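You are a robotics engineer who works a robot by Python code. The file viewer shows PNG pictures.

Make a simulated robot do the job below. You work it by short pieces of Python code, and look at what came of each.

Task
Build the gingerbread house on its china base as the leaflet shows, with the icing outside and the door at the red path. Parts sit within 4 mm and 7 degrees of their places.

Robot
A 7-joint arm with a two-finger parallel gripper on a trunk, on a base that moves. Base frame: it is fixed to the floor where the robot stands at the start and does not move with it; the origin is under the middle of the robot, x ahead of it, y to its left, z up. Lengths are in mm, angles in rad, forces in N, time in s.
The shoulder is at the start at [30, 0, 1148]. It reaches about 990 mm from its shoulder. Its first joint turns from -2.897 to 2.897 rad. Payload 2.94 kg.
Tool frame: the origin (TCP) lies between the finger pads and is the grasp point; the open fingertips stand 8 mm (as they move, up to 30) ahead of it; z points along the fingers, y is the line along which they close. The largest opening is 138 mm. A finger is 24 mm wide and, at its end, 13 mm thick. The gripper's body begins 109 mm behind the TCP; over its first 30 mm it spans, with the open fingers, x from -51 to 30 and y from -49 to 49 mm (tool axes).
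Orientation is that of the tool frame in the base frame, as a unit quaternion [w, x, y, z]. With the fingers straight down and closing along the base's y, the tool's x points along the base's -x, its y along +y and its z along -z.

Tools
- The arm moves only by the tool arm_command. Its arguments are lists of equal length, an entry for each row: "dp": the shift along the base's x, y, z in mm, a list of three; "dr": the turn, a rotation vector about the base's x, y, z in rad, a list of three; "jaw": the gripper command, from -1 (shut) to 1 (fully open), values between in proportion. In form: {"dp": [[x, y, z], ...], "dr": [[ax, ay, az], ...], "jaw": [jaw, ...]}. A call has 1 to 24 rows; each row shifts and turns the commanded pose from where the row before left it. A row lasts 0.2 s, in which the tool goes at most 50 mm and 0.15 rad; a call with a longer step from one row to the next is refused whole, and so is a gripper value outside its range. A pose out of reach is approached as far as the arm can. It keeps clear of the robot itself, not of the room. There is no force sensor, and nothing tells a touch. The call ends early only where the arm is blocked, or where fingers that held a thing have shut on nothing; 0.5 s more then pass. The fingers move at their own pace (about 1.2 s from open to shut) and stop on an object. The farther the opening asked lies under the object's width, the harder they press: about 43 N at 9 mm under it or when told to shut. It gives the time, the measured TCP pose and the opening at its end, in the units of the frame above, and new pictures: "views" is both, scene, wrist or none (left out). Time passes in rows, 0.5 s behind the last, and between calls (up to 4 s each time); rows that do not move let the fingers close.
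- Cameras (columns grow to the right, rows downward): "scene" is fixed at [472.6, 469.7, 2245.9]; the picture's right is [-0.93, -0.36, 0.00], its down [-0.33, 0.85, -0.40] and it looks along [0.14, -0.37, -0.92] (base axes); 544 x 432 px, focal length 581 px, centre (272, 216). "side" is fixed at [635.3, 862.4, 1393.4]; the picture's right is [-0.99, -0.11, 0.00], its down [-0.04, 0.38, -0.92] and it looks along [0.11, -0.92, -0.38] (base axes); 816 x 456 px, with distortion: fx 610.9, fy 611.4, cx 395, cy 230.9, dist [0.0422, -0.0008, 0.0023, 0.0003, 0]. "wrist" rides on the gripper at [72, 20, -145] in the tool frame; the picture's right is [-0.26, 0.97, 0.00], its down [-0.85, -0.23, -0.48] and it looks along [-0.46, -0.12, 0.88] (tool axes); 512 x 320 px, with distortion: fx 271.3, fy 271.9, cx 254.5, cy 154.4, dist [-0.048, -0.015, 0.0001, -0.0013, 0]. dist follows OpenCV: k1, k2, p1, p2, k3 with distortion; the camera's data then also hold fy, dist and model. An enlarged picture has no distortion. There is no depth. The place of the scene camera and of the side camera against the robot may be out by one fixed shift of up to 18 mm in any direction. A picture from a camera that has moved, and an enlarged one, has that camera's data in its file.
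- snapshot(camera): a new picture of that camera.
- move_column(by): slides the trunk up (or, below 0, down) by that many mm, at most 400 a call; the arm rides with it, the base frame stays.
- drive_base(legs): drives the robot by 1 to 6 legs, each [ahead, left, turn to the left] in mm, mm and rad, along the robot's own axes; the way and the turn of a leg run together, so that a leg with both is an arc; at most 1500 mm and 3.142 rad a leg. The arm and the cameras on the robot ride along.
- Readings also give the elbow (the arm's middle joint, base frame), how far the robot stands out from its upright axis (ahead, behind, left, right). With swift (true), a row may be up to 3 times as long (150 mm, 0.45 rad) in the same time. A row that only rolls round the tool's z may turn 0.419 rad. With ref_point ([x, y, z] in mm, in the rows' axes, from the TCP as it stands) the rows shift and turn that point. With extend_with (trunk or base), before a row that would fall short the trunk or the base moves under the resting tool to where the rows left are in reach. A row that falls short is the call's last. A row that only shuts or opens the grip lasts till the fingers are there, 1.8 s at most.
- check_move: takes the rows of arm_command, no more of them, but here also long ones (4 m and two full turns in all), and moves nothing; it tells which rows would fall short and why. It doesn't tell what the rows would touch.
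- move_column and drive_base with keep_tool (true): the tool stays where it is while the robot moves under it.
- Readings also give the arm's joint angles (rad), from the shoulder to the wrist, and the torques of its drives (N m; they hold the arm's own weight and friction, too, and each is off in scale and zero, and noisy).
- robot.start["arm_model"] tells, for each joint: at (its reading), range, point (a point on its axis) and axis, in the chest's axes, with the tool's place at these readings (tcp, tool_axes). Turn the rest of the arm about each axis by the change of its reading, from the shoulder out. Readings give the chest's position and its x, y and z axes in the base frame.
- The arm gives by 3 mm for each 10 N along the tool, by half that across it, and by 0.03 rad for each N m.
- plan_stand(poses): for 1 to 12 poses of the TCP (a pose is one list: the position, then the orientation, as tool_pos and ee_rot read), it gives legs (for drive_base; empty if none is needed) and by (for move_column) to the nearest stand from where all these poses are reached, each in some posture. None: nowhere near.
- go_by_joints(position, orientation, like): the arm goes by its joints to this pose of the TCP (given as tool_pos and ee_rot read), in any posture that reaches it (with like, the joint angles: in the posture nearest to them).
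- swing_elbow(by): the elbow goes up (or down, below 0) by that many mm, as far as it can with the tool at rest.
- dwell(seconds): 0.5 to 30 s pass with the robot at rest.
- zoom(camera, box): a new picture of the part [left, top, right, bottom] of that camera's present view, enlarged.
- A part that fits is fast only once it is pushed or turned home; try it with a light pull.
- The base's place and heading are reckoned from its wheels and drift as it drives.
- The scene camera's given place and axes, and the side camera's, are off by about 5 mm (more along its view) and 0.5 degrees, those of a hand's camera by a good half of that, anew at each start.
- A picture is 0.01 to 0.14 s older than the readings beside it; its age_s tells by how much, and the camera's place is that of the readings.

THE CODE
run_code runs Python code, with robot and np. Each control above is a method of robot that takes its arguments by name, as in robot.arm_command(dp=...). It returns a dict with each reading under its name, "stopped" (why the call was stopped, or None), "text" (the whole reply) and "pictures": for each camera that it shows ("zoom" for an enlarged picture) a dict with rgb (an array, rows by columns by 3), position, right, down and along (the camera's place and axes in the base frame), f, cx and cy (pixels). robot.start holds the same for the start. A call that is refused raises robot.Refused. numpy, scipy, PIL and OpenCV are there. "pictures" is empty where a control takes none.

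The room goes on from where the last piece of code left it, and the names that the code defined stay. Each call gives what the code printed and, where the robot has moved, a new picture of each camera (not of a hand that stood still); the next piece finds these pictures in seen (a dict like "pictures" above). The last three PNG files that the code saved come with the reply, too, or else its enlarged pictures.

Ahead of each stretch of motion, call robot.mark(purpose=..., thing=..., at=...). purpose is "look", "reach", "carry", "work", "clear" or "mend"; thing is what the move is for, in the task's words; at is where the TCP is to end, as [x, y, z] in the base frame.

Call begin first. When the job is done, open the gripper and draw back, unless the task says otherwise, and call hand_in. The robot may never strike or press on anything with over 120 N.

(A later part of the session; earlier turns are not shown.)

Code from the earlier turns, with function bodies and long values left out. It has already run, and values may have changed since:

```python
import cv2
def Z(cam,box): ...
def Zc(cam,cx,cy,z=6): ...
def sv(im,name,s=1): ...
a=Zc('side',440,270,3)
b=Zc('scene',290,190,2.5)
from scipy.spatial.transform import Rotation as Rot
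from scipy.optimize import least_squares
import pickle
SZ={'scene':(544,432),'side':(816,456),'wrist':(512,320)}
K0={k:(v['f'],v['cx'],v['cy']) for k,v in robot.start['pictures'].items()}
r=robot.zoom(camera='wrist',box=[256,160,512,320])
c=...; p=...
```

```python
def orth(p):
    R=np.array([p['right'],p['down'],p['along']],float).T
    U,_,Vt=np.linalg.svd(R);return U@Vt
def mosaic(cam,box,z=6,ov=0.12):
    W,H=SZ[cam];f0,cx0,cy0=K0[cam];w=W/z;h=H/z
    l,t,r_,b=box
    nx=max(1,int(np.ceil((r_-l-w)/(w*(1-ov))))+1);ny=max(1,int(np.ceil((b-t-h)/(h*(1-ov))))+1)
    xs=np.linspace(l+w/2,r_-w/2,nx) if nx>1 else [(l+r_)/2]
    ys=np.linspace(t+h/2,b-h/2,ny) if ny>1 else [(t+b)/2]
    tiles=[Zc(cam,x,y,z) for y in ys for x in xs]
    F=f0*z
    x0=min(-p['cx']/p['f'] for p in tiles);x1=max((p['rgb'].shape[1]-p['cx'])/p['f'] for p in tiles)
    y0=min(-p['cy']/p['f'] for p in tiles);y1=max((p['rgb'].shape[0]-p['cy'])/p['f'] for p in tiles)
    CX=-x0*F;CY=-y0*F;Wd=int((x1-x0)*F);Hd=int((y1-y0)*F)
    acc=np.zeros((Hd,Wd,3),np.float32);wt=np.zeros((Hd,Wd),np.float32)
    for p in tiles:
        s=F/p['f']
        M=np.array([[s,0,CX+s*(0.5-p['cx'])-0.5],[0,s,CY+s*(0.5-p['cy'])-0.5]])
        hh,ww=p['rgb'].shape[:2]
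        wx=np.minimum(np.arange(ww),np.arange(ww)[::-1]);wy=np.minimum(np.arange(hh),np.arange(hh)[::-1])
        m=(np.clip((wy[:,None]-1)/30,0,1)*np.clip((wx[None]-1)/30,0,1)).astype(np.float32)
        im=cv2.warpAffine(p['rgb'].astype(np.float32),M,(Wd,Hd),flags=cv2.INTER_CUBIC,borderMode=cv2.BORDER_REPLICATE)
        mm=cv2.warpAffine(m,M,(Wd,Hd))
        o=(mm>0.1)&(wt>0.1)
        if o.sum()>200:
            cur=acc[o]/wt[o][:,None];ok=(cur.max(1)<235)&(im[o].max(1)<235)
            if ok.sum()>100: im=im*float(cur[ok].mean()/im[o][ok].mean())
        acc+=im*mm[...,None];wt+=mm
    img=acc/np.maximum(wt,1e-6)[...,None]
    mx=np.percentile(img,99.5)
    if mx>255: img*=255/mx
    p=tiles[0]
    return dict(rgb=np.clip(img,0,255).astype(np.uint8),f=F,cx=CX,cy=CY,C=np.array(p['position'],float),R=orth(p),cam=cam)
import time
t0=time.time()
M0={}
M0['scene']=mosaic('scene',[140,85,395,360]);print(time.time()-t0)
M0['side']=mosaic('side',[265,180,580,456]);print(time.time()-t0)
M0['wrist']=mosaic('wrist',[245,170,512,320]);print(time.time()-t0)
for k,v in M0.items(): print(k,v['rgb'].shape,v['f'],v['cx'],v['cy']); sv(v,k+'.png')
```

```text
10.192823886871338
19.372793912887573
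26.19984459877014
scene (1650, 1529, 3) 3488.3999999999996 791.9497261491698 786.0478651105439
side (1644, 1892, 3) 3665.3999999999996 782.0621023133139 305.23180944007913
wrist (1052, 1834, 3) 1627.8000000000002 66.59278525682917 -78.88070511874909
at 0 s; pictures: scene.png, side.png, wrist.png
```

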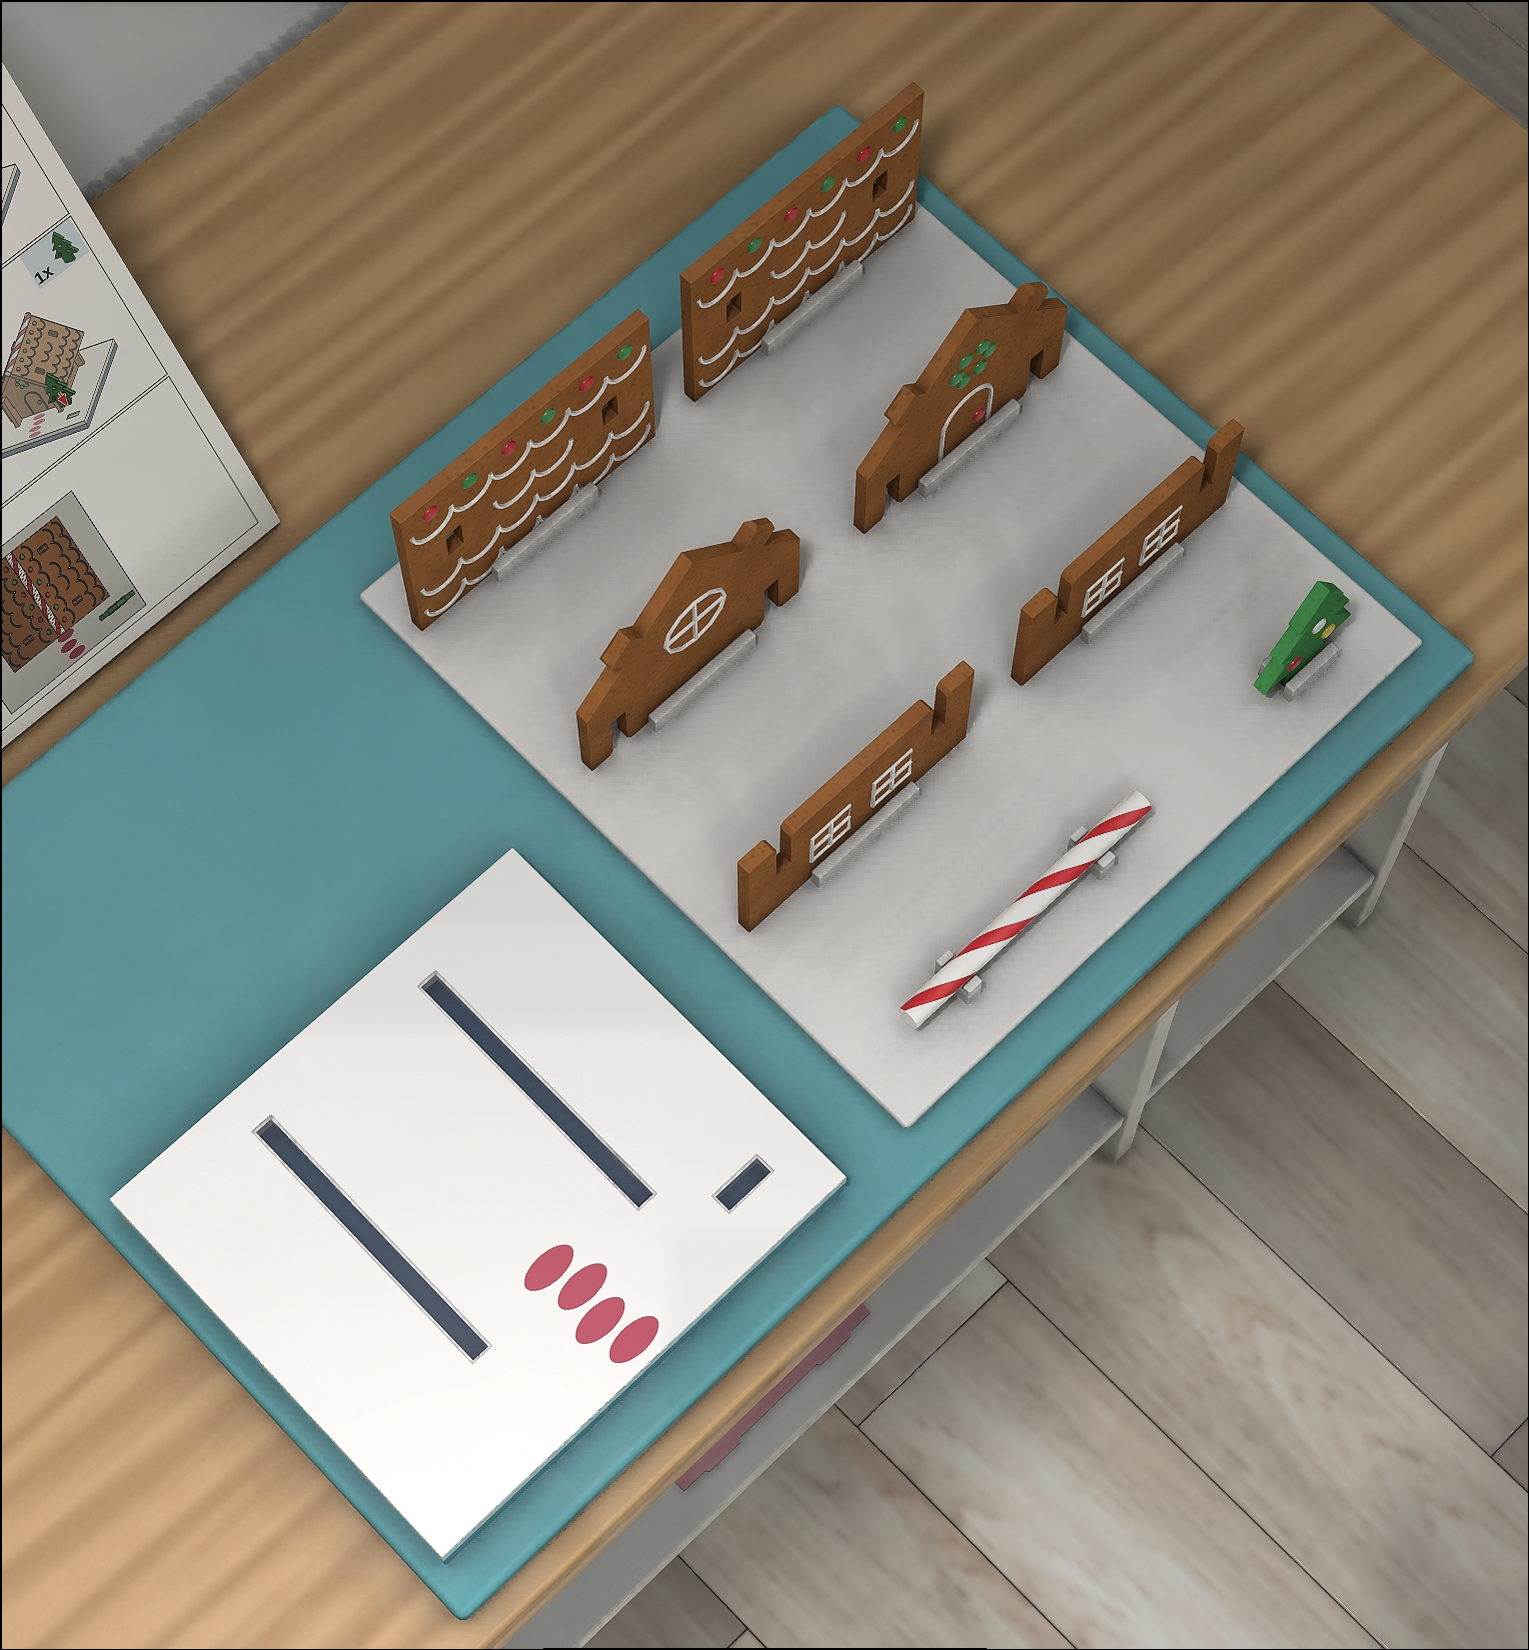

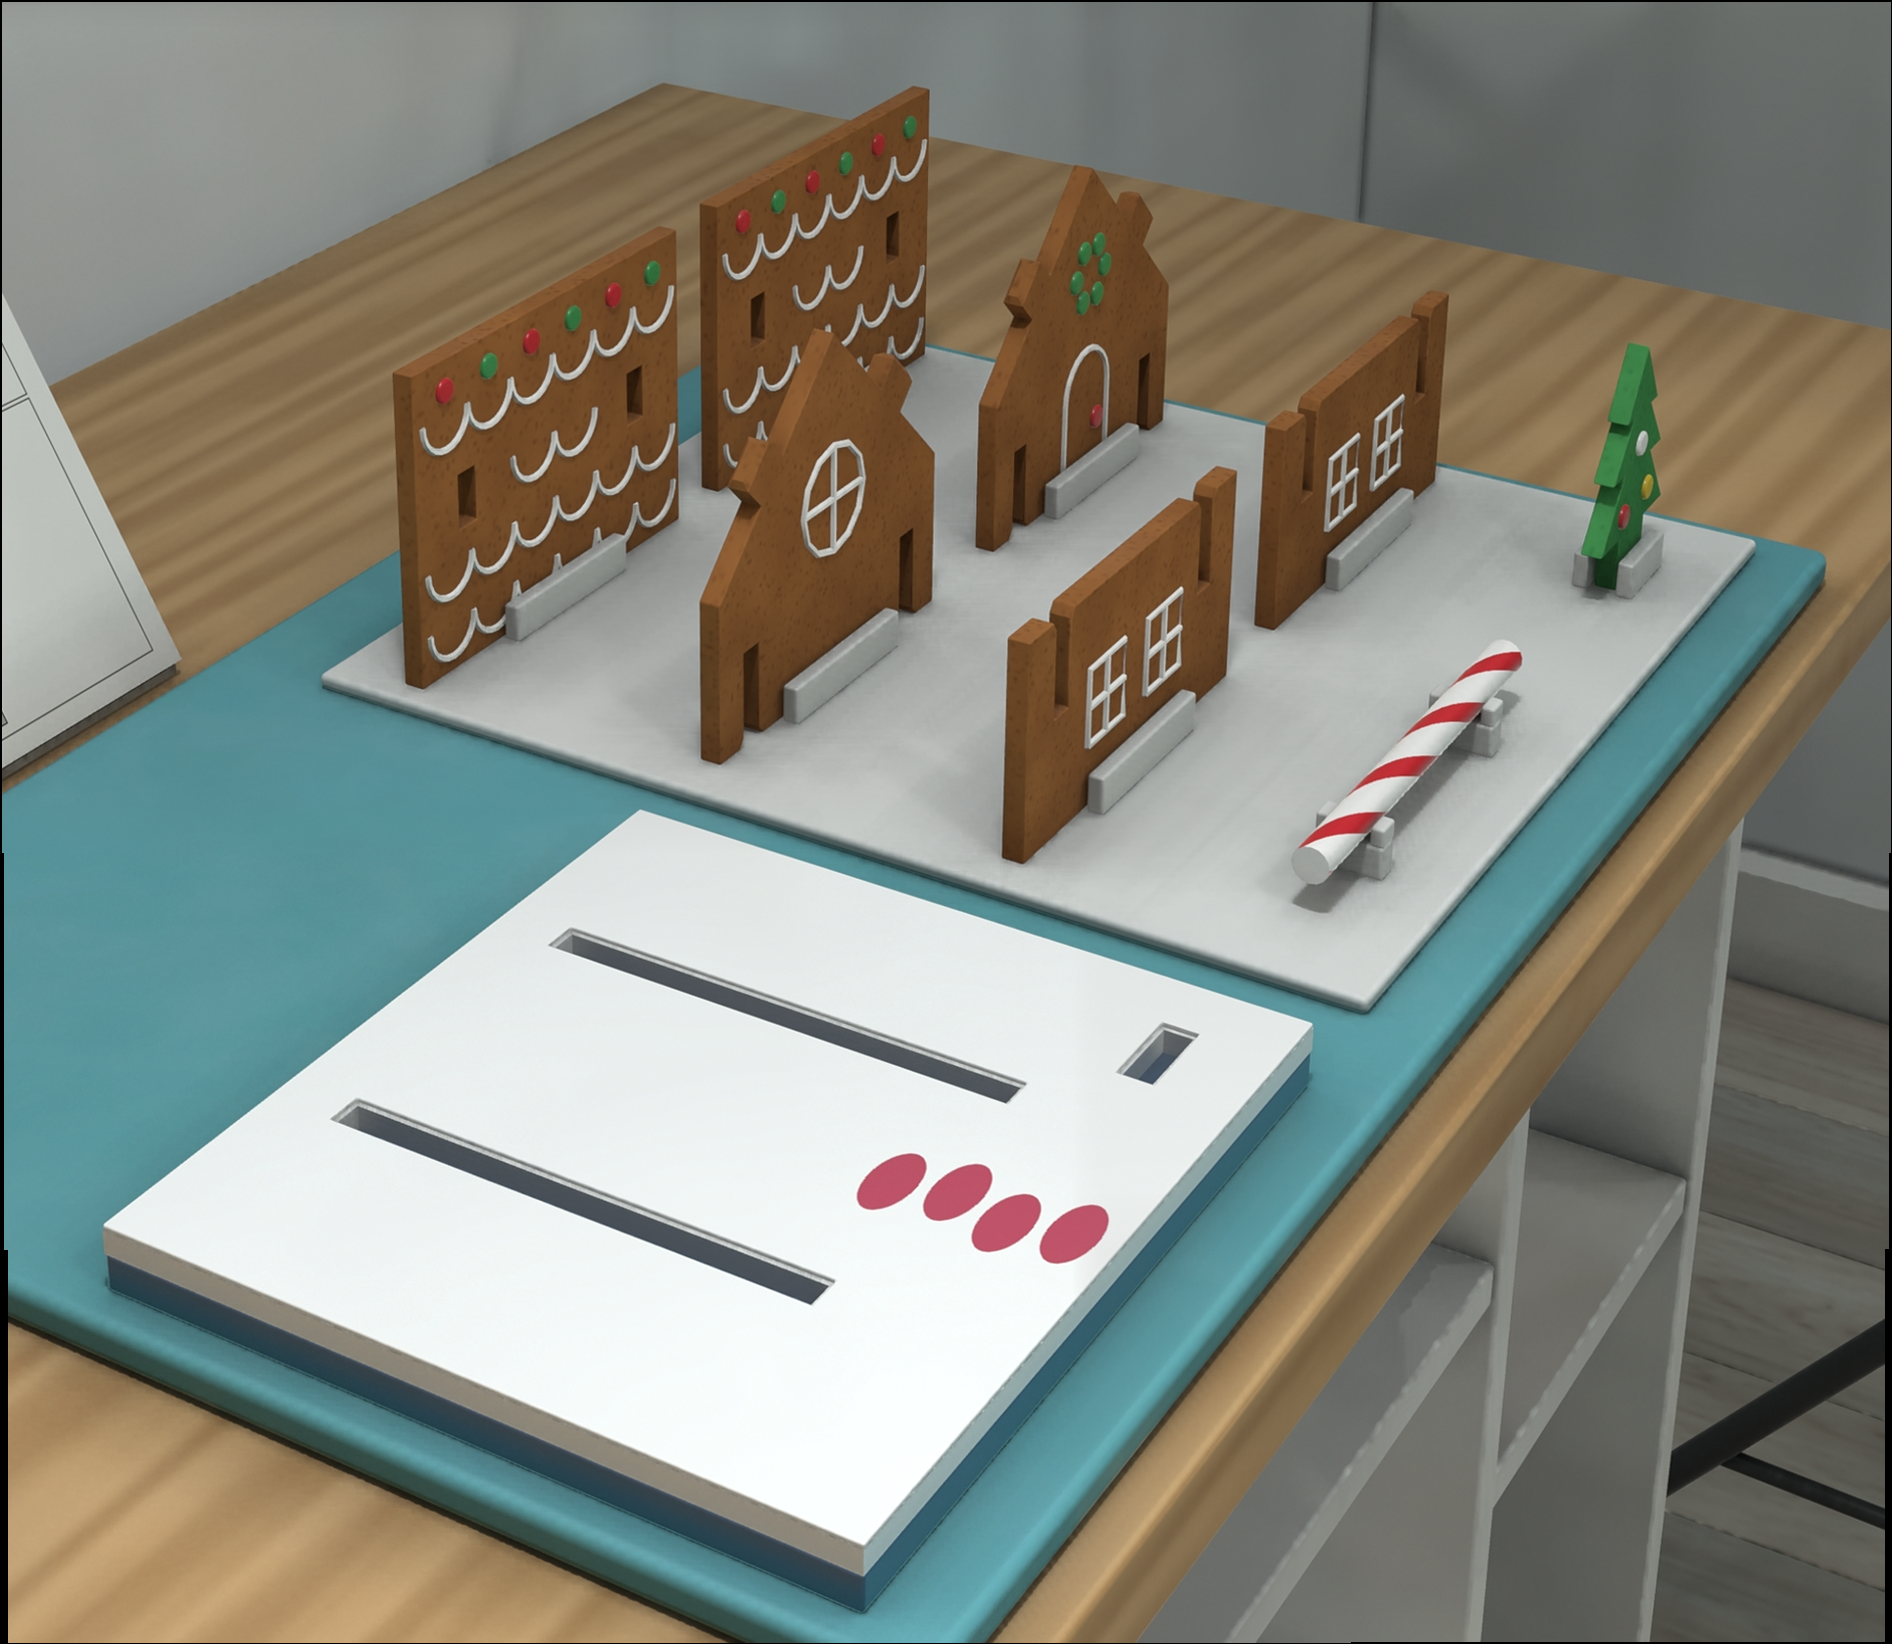

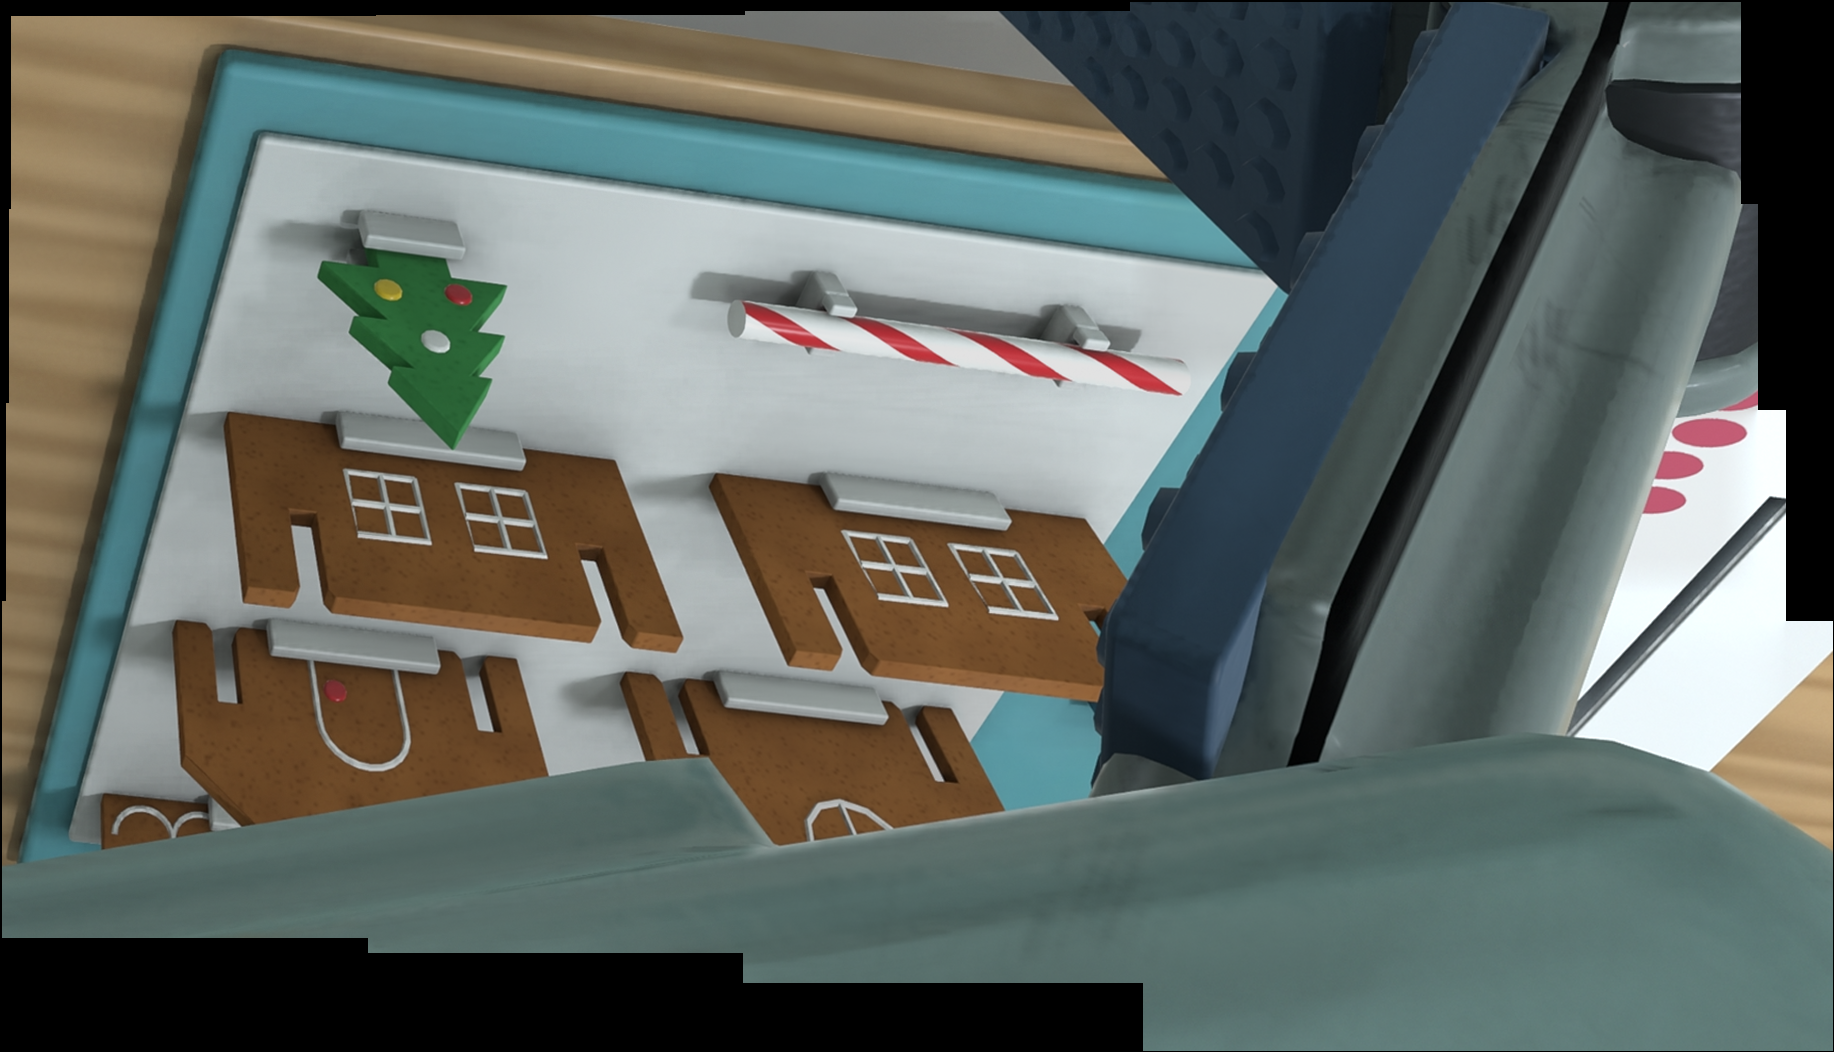

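```python
pickle.dump(M0,open('M0.pkl','wb'))
OBS={
'B_br':[(512,849),(640,810),None],'B_fr':[(846,1179),(1312,1024),None],'B_fl':[(442,1558),(863,1546),None],'B_bl':[(110,1198),(104,1224),None],
'SR1':[(435,969),(569,927),None],'SR2':[(417,986),(548,945),None],'SR3':[(638,1210),(1006,1104),None],'SR4':[(657,1193),(1028,1083),None],
'SL1':[(271,1114),(356,1098),None],'SL2':[(252,1131),(330,1119),None],'SL3':[(472,1363),(811,1305),None],'SL4':[(492,1346),(836,1281),(1770,497)],
'ST1':[(756,1154),(1163,1022),None],'ST2':[(774,1170),(1200,1034),None],'ST3':[(729,1214),(1153,1085),None],'ST4':[(711,1196),(1116,1072),None],
'A_bl':[(749,932),(1022,863),(1086,519)],'A_br':[(967,733),(1226,675),(716,473)],'A_tl':[(749,870),(1027,645),None],'A_tr':[(974,670),(1237,471),(794,651)],
'Bw_bl':[(1021,685),(1273,629),(615,460)],'Bw_br':[(1226,503),(1436,482),(229,412)],'Bw_tl':[(1032,612),(1284,431),(683,637)],'Bw_tr':[(1244,428),(1449,295),(247,587)],
'GW_bl':[(592,770),(720,764),(951,709)],'GW_br':[(799,588),(932,600),(626,672)],'GW_ap':[(692,562),(832,333),None],
'GD_bl':[(864,533),(993,551),(517,659)],'GD_br':[(1059,362),(1162,422),(176,621)],'GD_ap':[(977,317),(1091,168),None],
'R1_bl':[(422,630),(423,689),None],'R1_tl':[(401,521),(411,378),None],'R1_tr':[(649,318),(676,232),None],'R1_br':[(656,436),(678,519),None],
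'R2_bl':[(695,402),(718,491),None],'R2_tl':[(691,281),(716,209),None],'R2_tr':[(924,91),(929,90),None],'R2_br':[(916,219),(924,355),(103,794)],
'T_w':[(1319,626),(1642,442),(435,341)],'T_y':[(1329,631),(1647,487),(388,290)],'T_r':[(1294,663),(1624,516),(458,295)],
'knob':[(978,415),(1096,416),(336,690)],'p3':[(600,1320),(1006,1223),(1709,433)],
}
CN=['scene','side','wrist']
def proj(V,P,C=None,R=None):
    C=V['C'] if C is None else C;R=V['R'] if R is None else R
    q=(np.asarray(P,float)-C)@R
    return np.stack([V['f']*q[...,0]/q[...,2]+V['cx'],V['f']*q[...,1]/q[...,2]+V['cy']],-1)
def ray(V,uv):
    d=V['R']@np.array([(uv[0]-V['cx'])/V['f'],(uv[1]-V['cy'])/V['f'],1]);return d/np.linalg.norm(d)
def tri(Vs,uvs):
    A=np.zeros((3,3));b=np.zeros(3)
    for V,uv in zip(Vs,uvs):
        if uv is None: continue
        d=ray(V,uv);Mx=np.eye(3)-np.outer(d,d);A+=Mx;b+=Mx@V['C']
    return np.linalg.solve(A,b)
names=list(OBS)
P0=np.array([tri([M0[c] for c in CN],OBS[n]) for n in names])
def rv(v): return Rot.from_rotvec(v).as_matrix()
def res(x):
    out=[];P=x[18:].reshape(-1,3)
    for i,c in enumerate(CN):
        C=M0[c]['C']+x[6*i:6*i+3];R=rv(x[6*i+3:6*i+6])@M0[c]['R']
        for j,n in enumerate(names):
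            if OBS[n][i] is not None: out+=list(proj(M0[c],P[j],C,R)-OBS[n][i])
        out+=list(x[6*i:6*i+3]/(11 if i<2 else 2.5))+list(x[6*i+3:6*i+6]/(0.008 if i<2 else 0.005))
    zb=P[:16,2];out+=list((zb-zb.mean())/0.3)
    zt=P[[names.index(n) for n in names if n[-3:] in('_bl','_br') and not n.startswith('B_')],2];out+=list((zt-zt.mean())/0.4)
    return np.array(out)
s=least_squares(res,np.r_[np.zeros(18),P0.ravel()],x_scale='jac')
print(s.cost,np.abs(s.fun).max());print(s.x[:18].reshape(3,6)*[1,1,1,57.3,57.3,57.3])
PT=dict(zip(names,s.x[18:].reshape(-1,3)))
for n in names: print(n,PT[n].round(1))
V0={}
for i,c in enumerate(CN):
    V0[c]=dict(M0[c]);V0[c]['C']=M0[c]['C']+s.x[6*i:6*i+3];V0[c]['R']=rv(s.x[6*i+3:6*i+6])@M0[c]['R']
BA0=s.x[:18].copy()
```

```text
43.29000848996553 3.8471437317869004
[[ 6.308  0.45   5.278  0.115  0.579 -0.101]
 [-1.734 -6.89   4.637 -0.403  0.     0.325]
 [-0.236  0.333 -0.512 -0.128  0.125 -0.02 ]]
B_br [777.1  -9.5 895. ]
B_fr [596.   74.1 895. ]
B_fl [687.4 273.1 894.9]
B_bl [868.3 188.9 895. ]
SR1 [785.9  51.6 894.9]
SR2 [789.7  61.  895. ]
SR3 [668.9 116.8 894.9]
SR4 [664.3 107.5 894.9]
SL1 [823.  133.4 894.9]
SL2 [827.1 142.7 894.9]
SL3 [706.4 198.4 894.9]
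SL4 [702.  189.1 894.9]
ST1 [632.8  77.6 895. ]
ST2 [623.7  81.4 894.9]
ST3 [634.4 105.  895. ]
ST4 [643.5 100.6 895. ]
A_bl [672.7 -15.3 882.4]
A_br [ 618.5 -133.4  882.3]
A_tl [673.1 -16.7 948.5]
A_tr [ 618.6 -133.4  949.3]
Bw_bl [ 604.3 -164.6  882.3]
Bw_br [ 549.9 -281.6  882.2]
Bw_tl [ 604.6 -165.   949.3]
Bw_tr [ 550.2 -282.2  949.2]
GW_bl [762.  -60.1 882.3]
GW_br [ 710.5 -172.4  882.4]
GW_ap [ 736.4 -115.8  994.5]
GD_bl [ 693.7 -208.8  882.4]
GD_br [ 642.4 -321.4  882.1]
GD_ap [ 668.2 -265.1  994.5]
R1_bl [856.2 -94.6 882.3]
R1_tl [856.2 -95.4 982.8]
R1_tr [ 797.7 -221.1  983. ]
R1_br [ 797.8 -220.7  882.3]
R2_bl [ 787.8 -243.3  882.5]
R2_tl [ 788.1 -244.6  982.5]
R2_tr [ 729.4 -369.4  983.6]
R2_br [ 729.4 -370.   882.2]
T_w [ 492.2 -215.1  929. ]
T_y [ 488.1 -224.1  909.8]
T_r [ 496.9 -205.1  908. ]
knob [ 664.  -271.5  903.9]
p3 [666.  164.1 895.3]
at 0 s; pictures: none, as the robot has not moved
```

```python
def Rz(a): return rv([0,0,a])
def unit(v): v=np.asarray(v,float);return v/np.linalg.norm(v)
# part frame: x = to the right seen from the icing side, y = into the part (away from the viewer), z = up; origin bottom centre, mid thickness
def frame_from(bl,br,th=8):
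    x=br-bl;x[2]=0;x=unit(x);z=np.array([0,0,1.]);y=np.cross(z,x)
    return np.array([x,y,z]).T,(bl+br)/2+y*th/2
POSE={}
for k in ['A','Bw','GW','GD','R1','R2']:
    POSE[k]=frame_from(PT[k+'_bl'].copy(),PT[k+'_br'].copy());print(k,POSE[k][1],np.degrees(np.arctan2(POSE[k][0][1,1],POSE[k][0][0,1])),np.linalg.norm(PT[k+'_bl']-PT[k+'_br']))
def rect(V,O,ex,ey,xr,yr,s=8,grid=10):
    xs=np.arange(xr[0],xr[1],1/s)+0.5/s;ys=np.arange(yr[1],yr[0],-1/s)-0.5/s
    P=O+xs[None,:,None]*ex+ys[:,None,None]*ey
    uv=(proj(V,P)-0.5).astype(np.float32)
    im=cv2.remap(V['rgb'],uv[...,0],uv[...,1],cv2.INTER_CUBIC)
    if grid:
        o=im.copy()
        for x in np.arange(np.ceil(xr[0]/grid)*grid,xr[1],grid):
            X=int(round((x-xr[0])*s));cv2.line(o,(X,0),(X,im.shape[0]),(0,255,255),1)
        for y in np.arange(np.ceil(yr[0]/grid)*grid,yr[1],grid):
            Y=int(round((yr[1]-y)*s));cv2.line(o,(0,Y),(im.shape[1],Y),(0,255,255),1)
        im=cv2.addWeighted(im,0.7,o,0.3,0)
        for x in np.arange(np.ceil(xr[0]/grid)*grid,xr[1],grid):
            cv2.putText(im,'%g'%x,(int((x-xr[0])*s)+2,12),0,0.4,(255,255,0),1)
        for y in np.arange(np.ceil(yr[0]/grid)*grid,yr[1],grid):
            cv2.putText(im,'%g'%y,(2,int((yr[1]-y)*s)-2),0,0.4,(255,255,0),1)
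    return im
def face(V,k,xr,yr,s=8,off=-4):
    R,t=POSE[k];return rect(V,t+R[:,1]*off,R[:,0],R[:,2],xr,yr,s)
sv(face(V0['side'],'GW',(-75,75),(-5,125)),'a.png')
sv(np.vstack([face(V0['wrist'],'Bw',(-75,75),(-5,80)),face(V0['side'],'R1',(-75,75),(-5,110))]),'b.png')
R=POSE['Bw'][0];t=PT['T_w']+R[:,1]*4.5;t[2]=882.3;POSE['T']=(R,t)
sv(np.hstack([face(V0['wrist'],'T',(-40,40),(-5,90)),face(V0['side'],'T',(-40,40),(-5,90))]),'c.png')
```

```text
A [649.223 -76.051 882.367] -24.632745880199455 129.94101853075057
Bw [ 580.726 -224.746  882.244] -24.96998133572837 129.07451334934177
GW [ 739.915 -117.89   882.358] -24.65033359021328 123.51352343115278
GD [ 671.718 -266.765  882.232] -24.486654888876007 123.67310210171983
R1 [ 830.612 -159.342  882.337] -24.832477051728674 139.01864143132113
R2 [ 762.212 -308.292  882.334] -24.733748828967176 139.51101500365218
at 0 s; pictures: a.png, b.png, c.png
```

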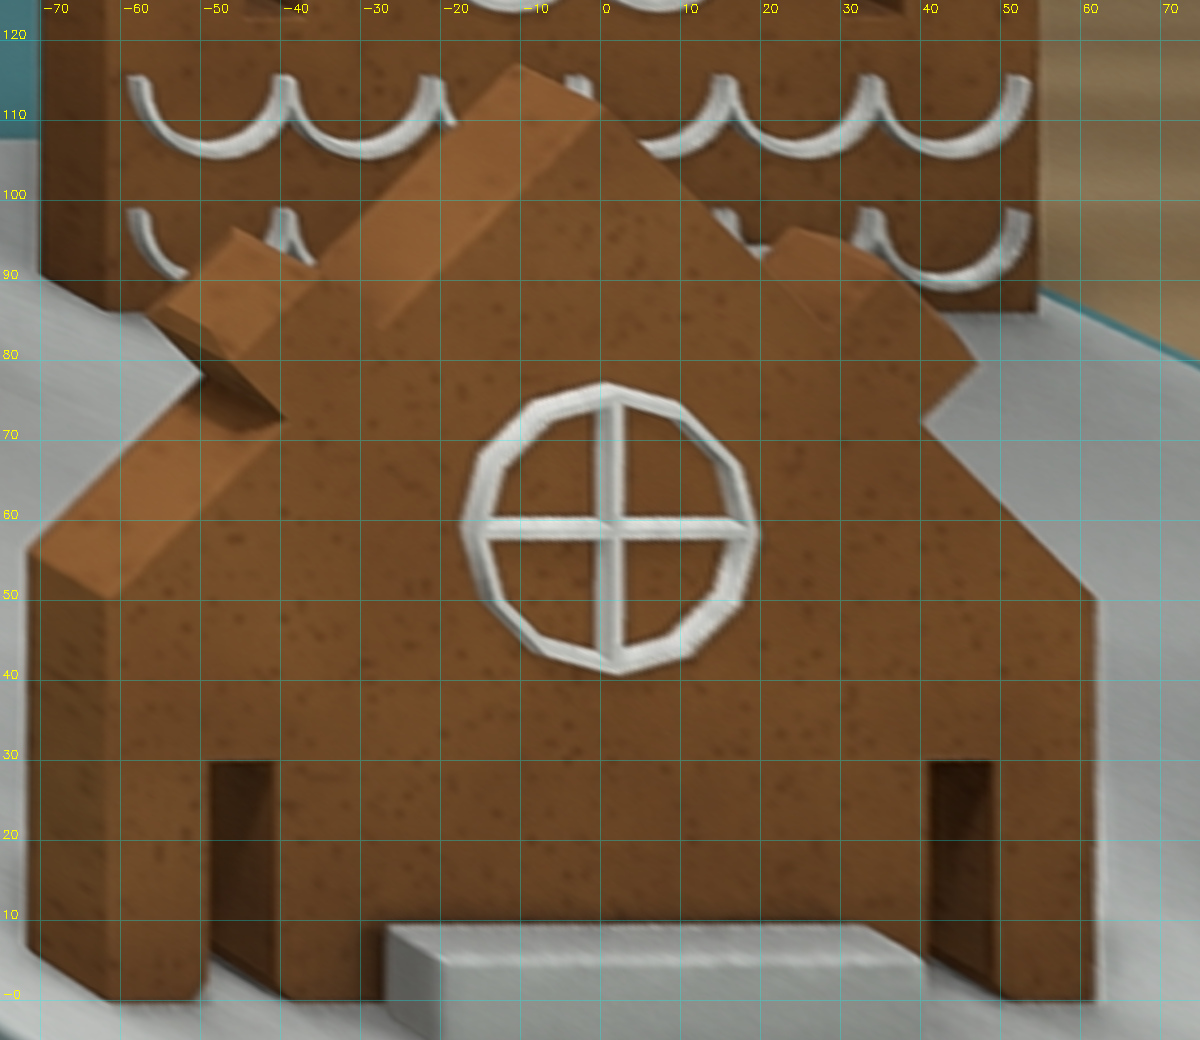

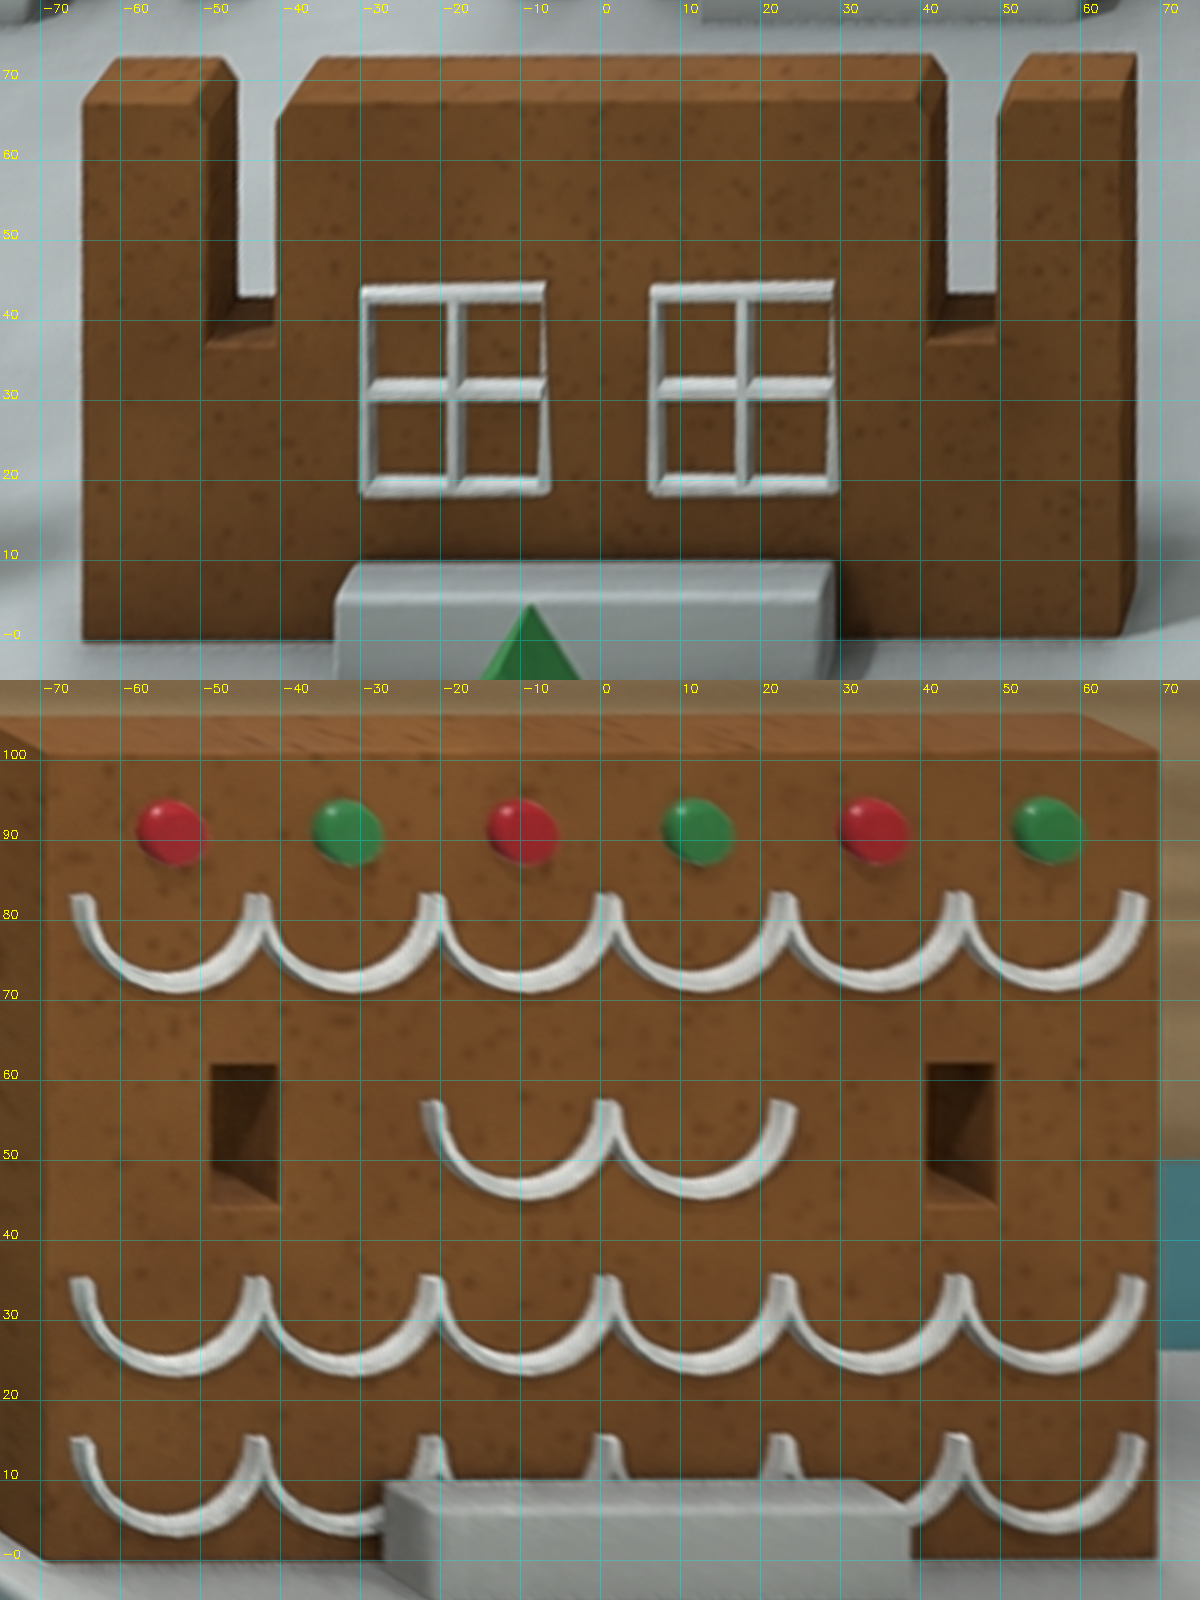

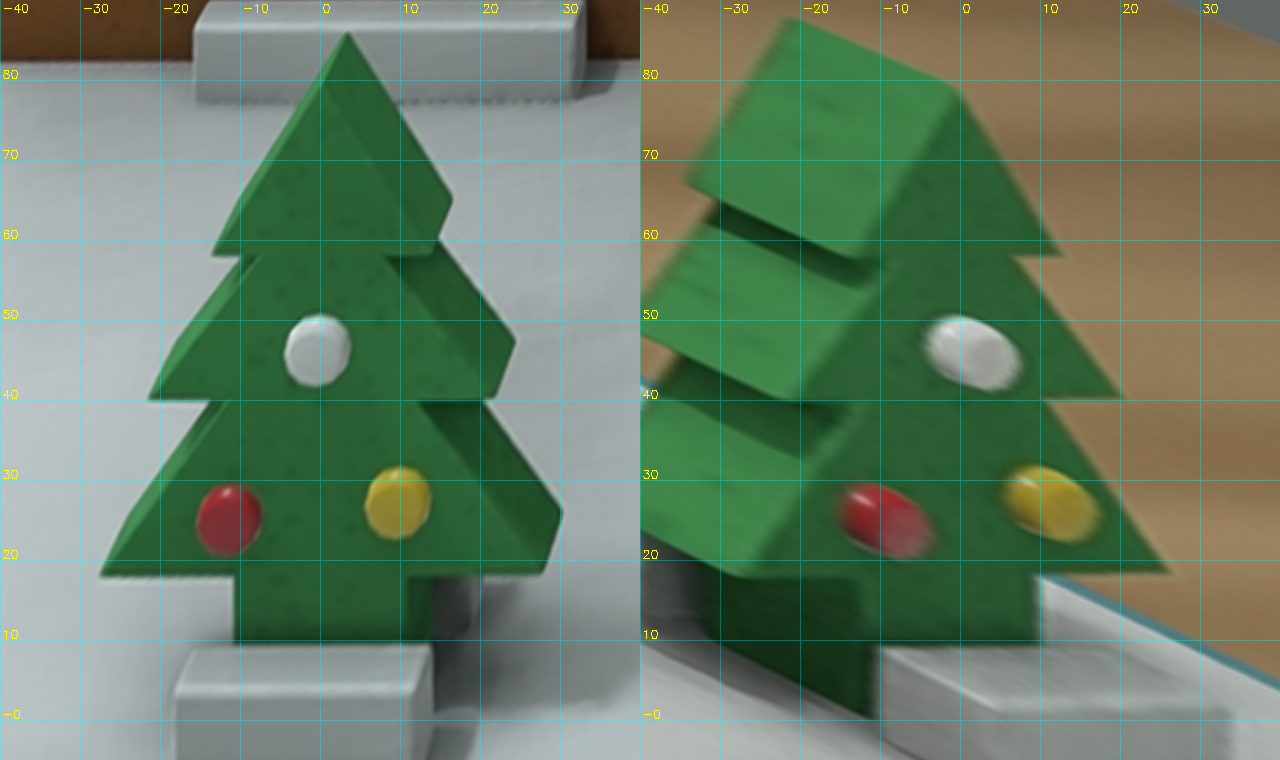

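```python
g=mosaic('side',[660,0,816,185],z=6);sv(g,'a.png')
b=mosaic('scene',[300,130,544,432],z=3);sv(b,'b.png',1.3)
w=mosaic('wrist',[0,0,512,320],z=2.5);sv(w,'c.png')
M0['grip']=g;M0['robot']=b;M0['wristall']=w
for v in (g,b,w): print(v['rgb'].shape,v['f'],v['cx'],v['cy'])
```

```text
(1097, 938, 3) 3665.3999999999996 -1555.1065839668468 1370.3125614073606
(905, 732, 3) 1744.1999999999998 -83.89519004758355 257.9852089663475
(909, 1451, 3) 678.25 714.7809357422873 437.16698178068066
at 0 s; pictures: a.png, b.png, c.png
```

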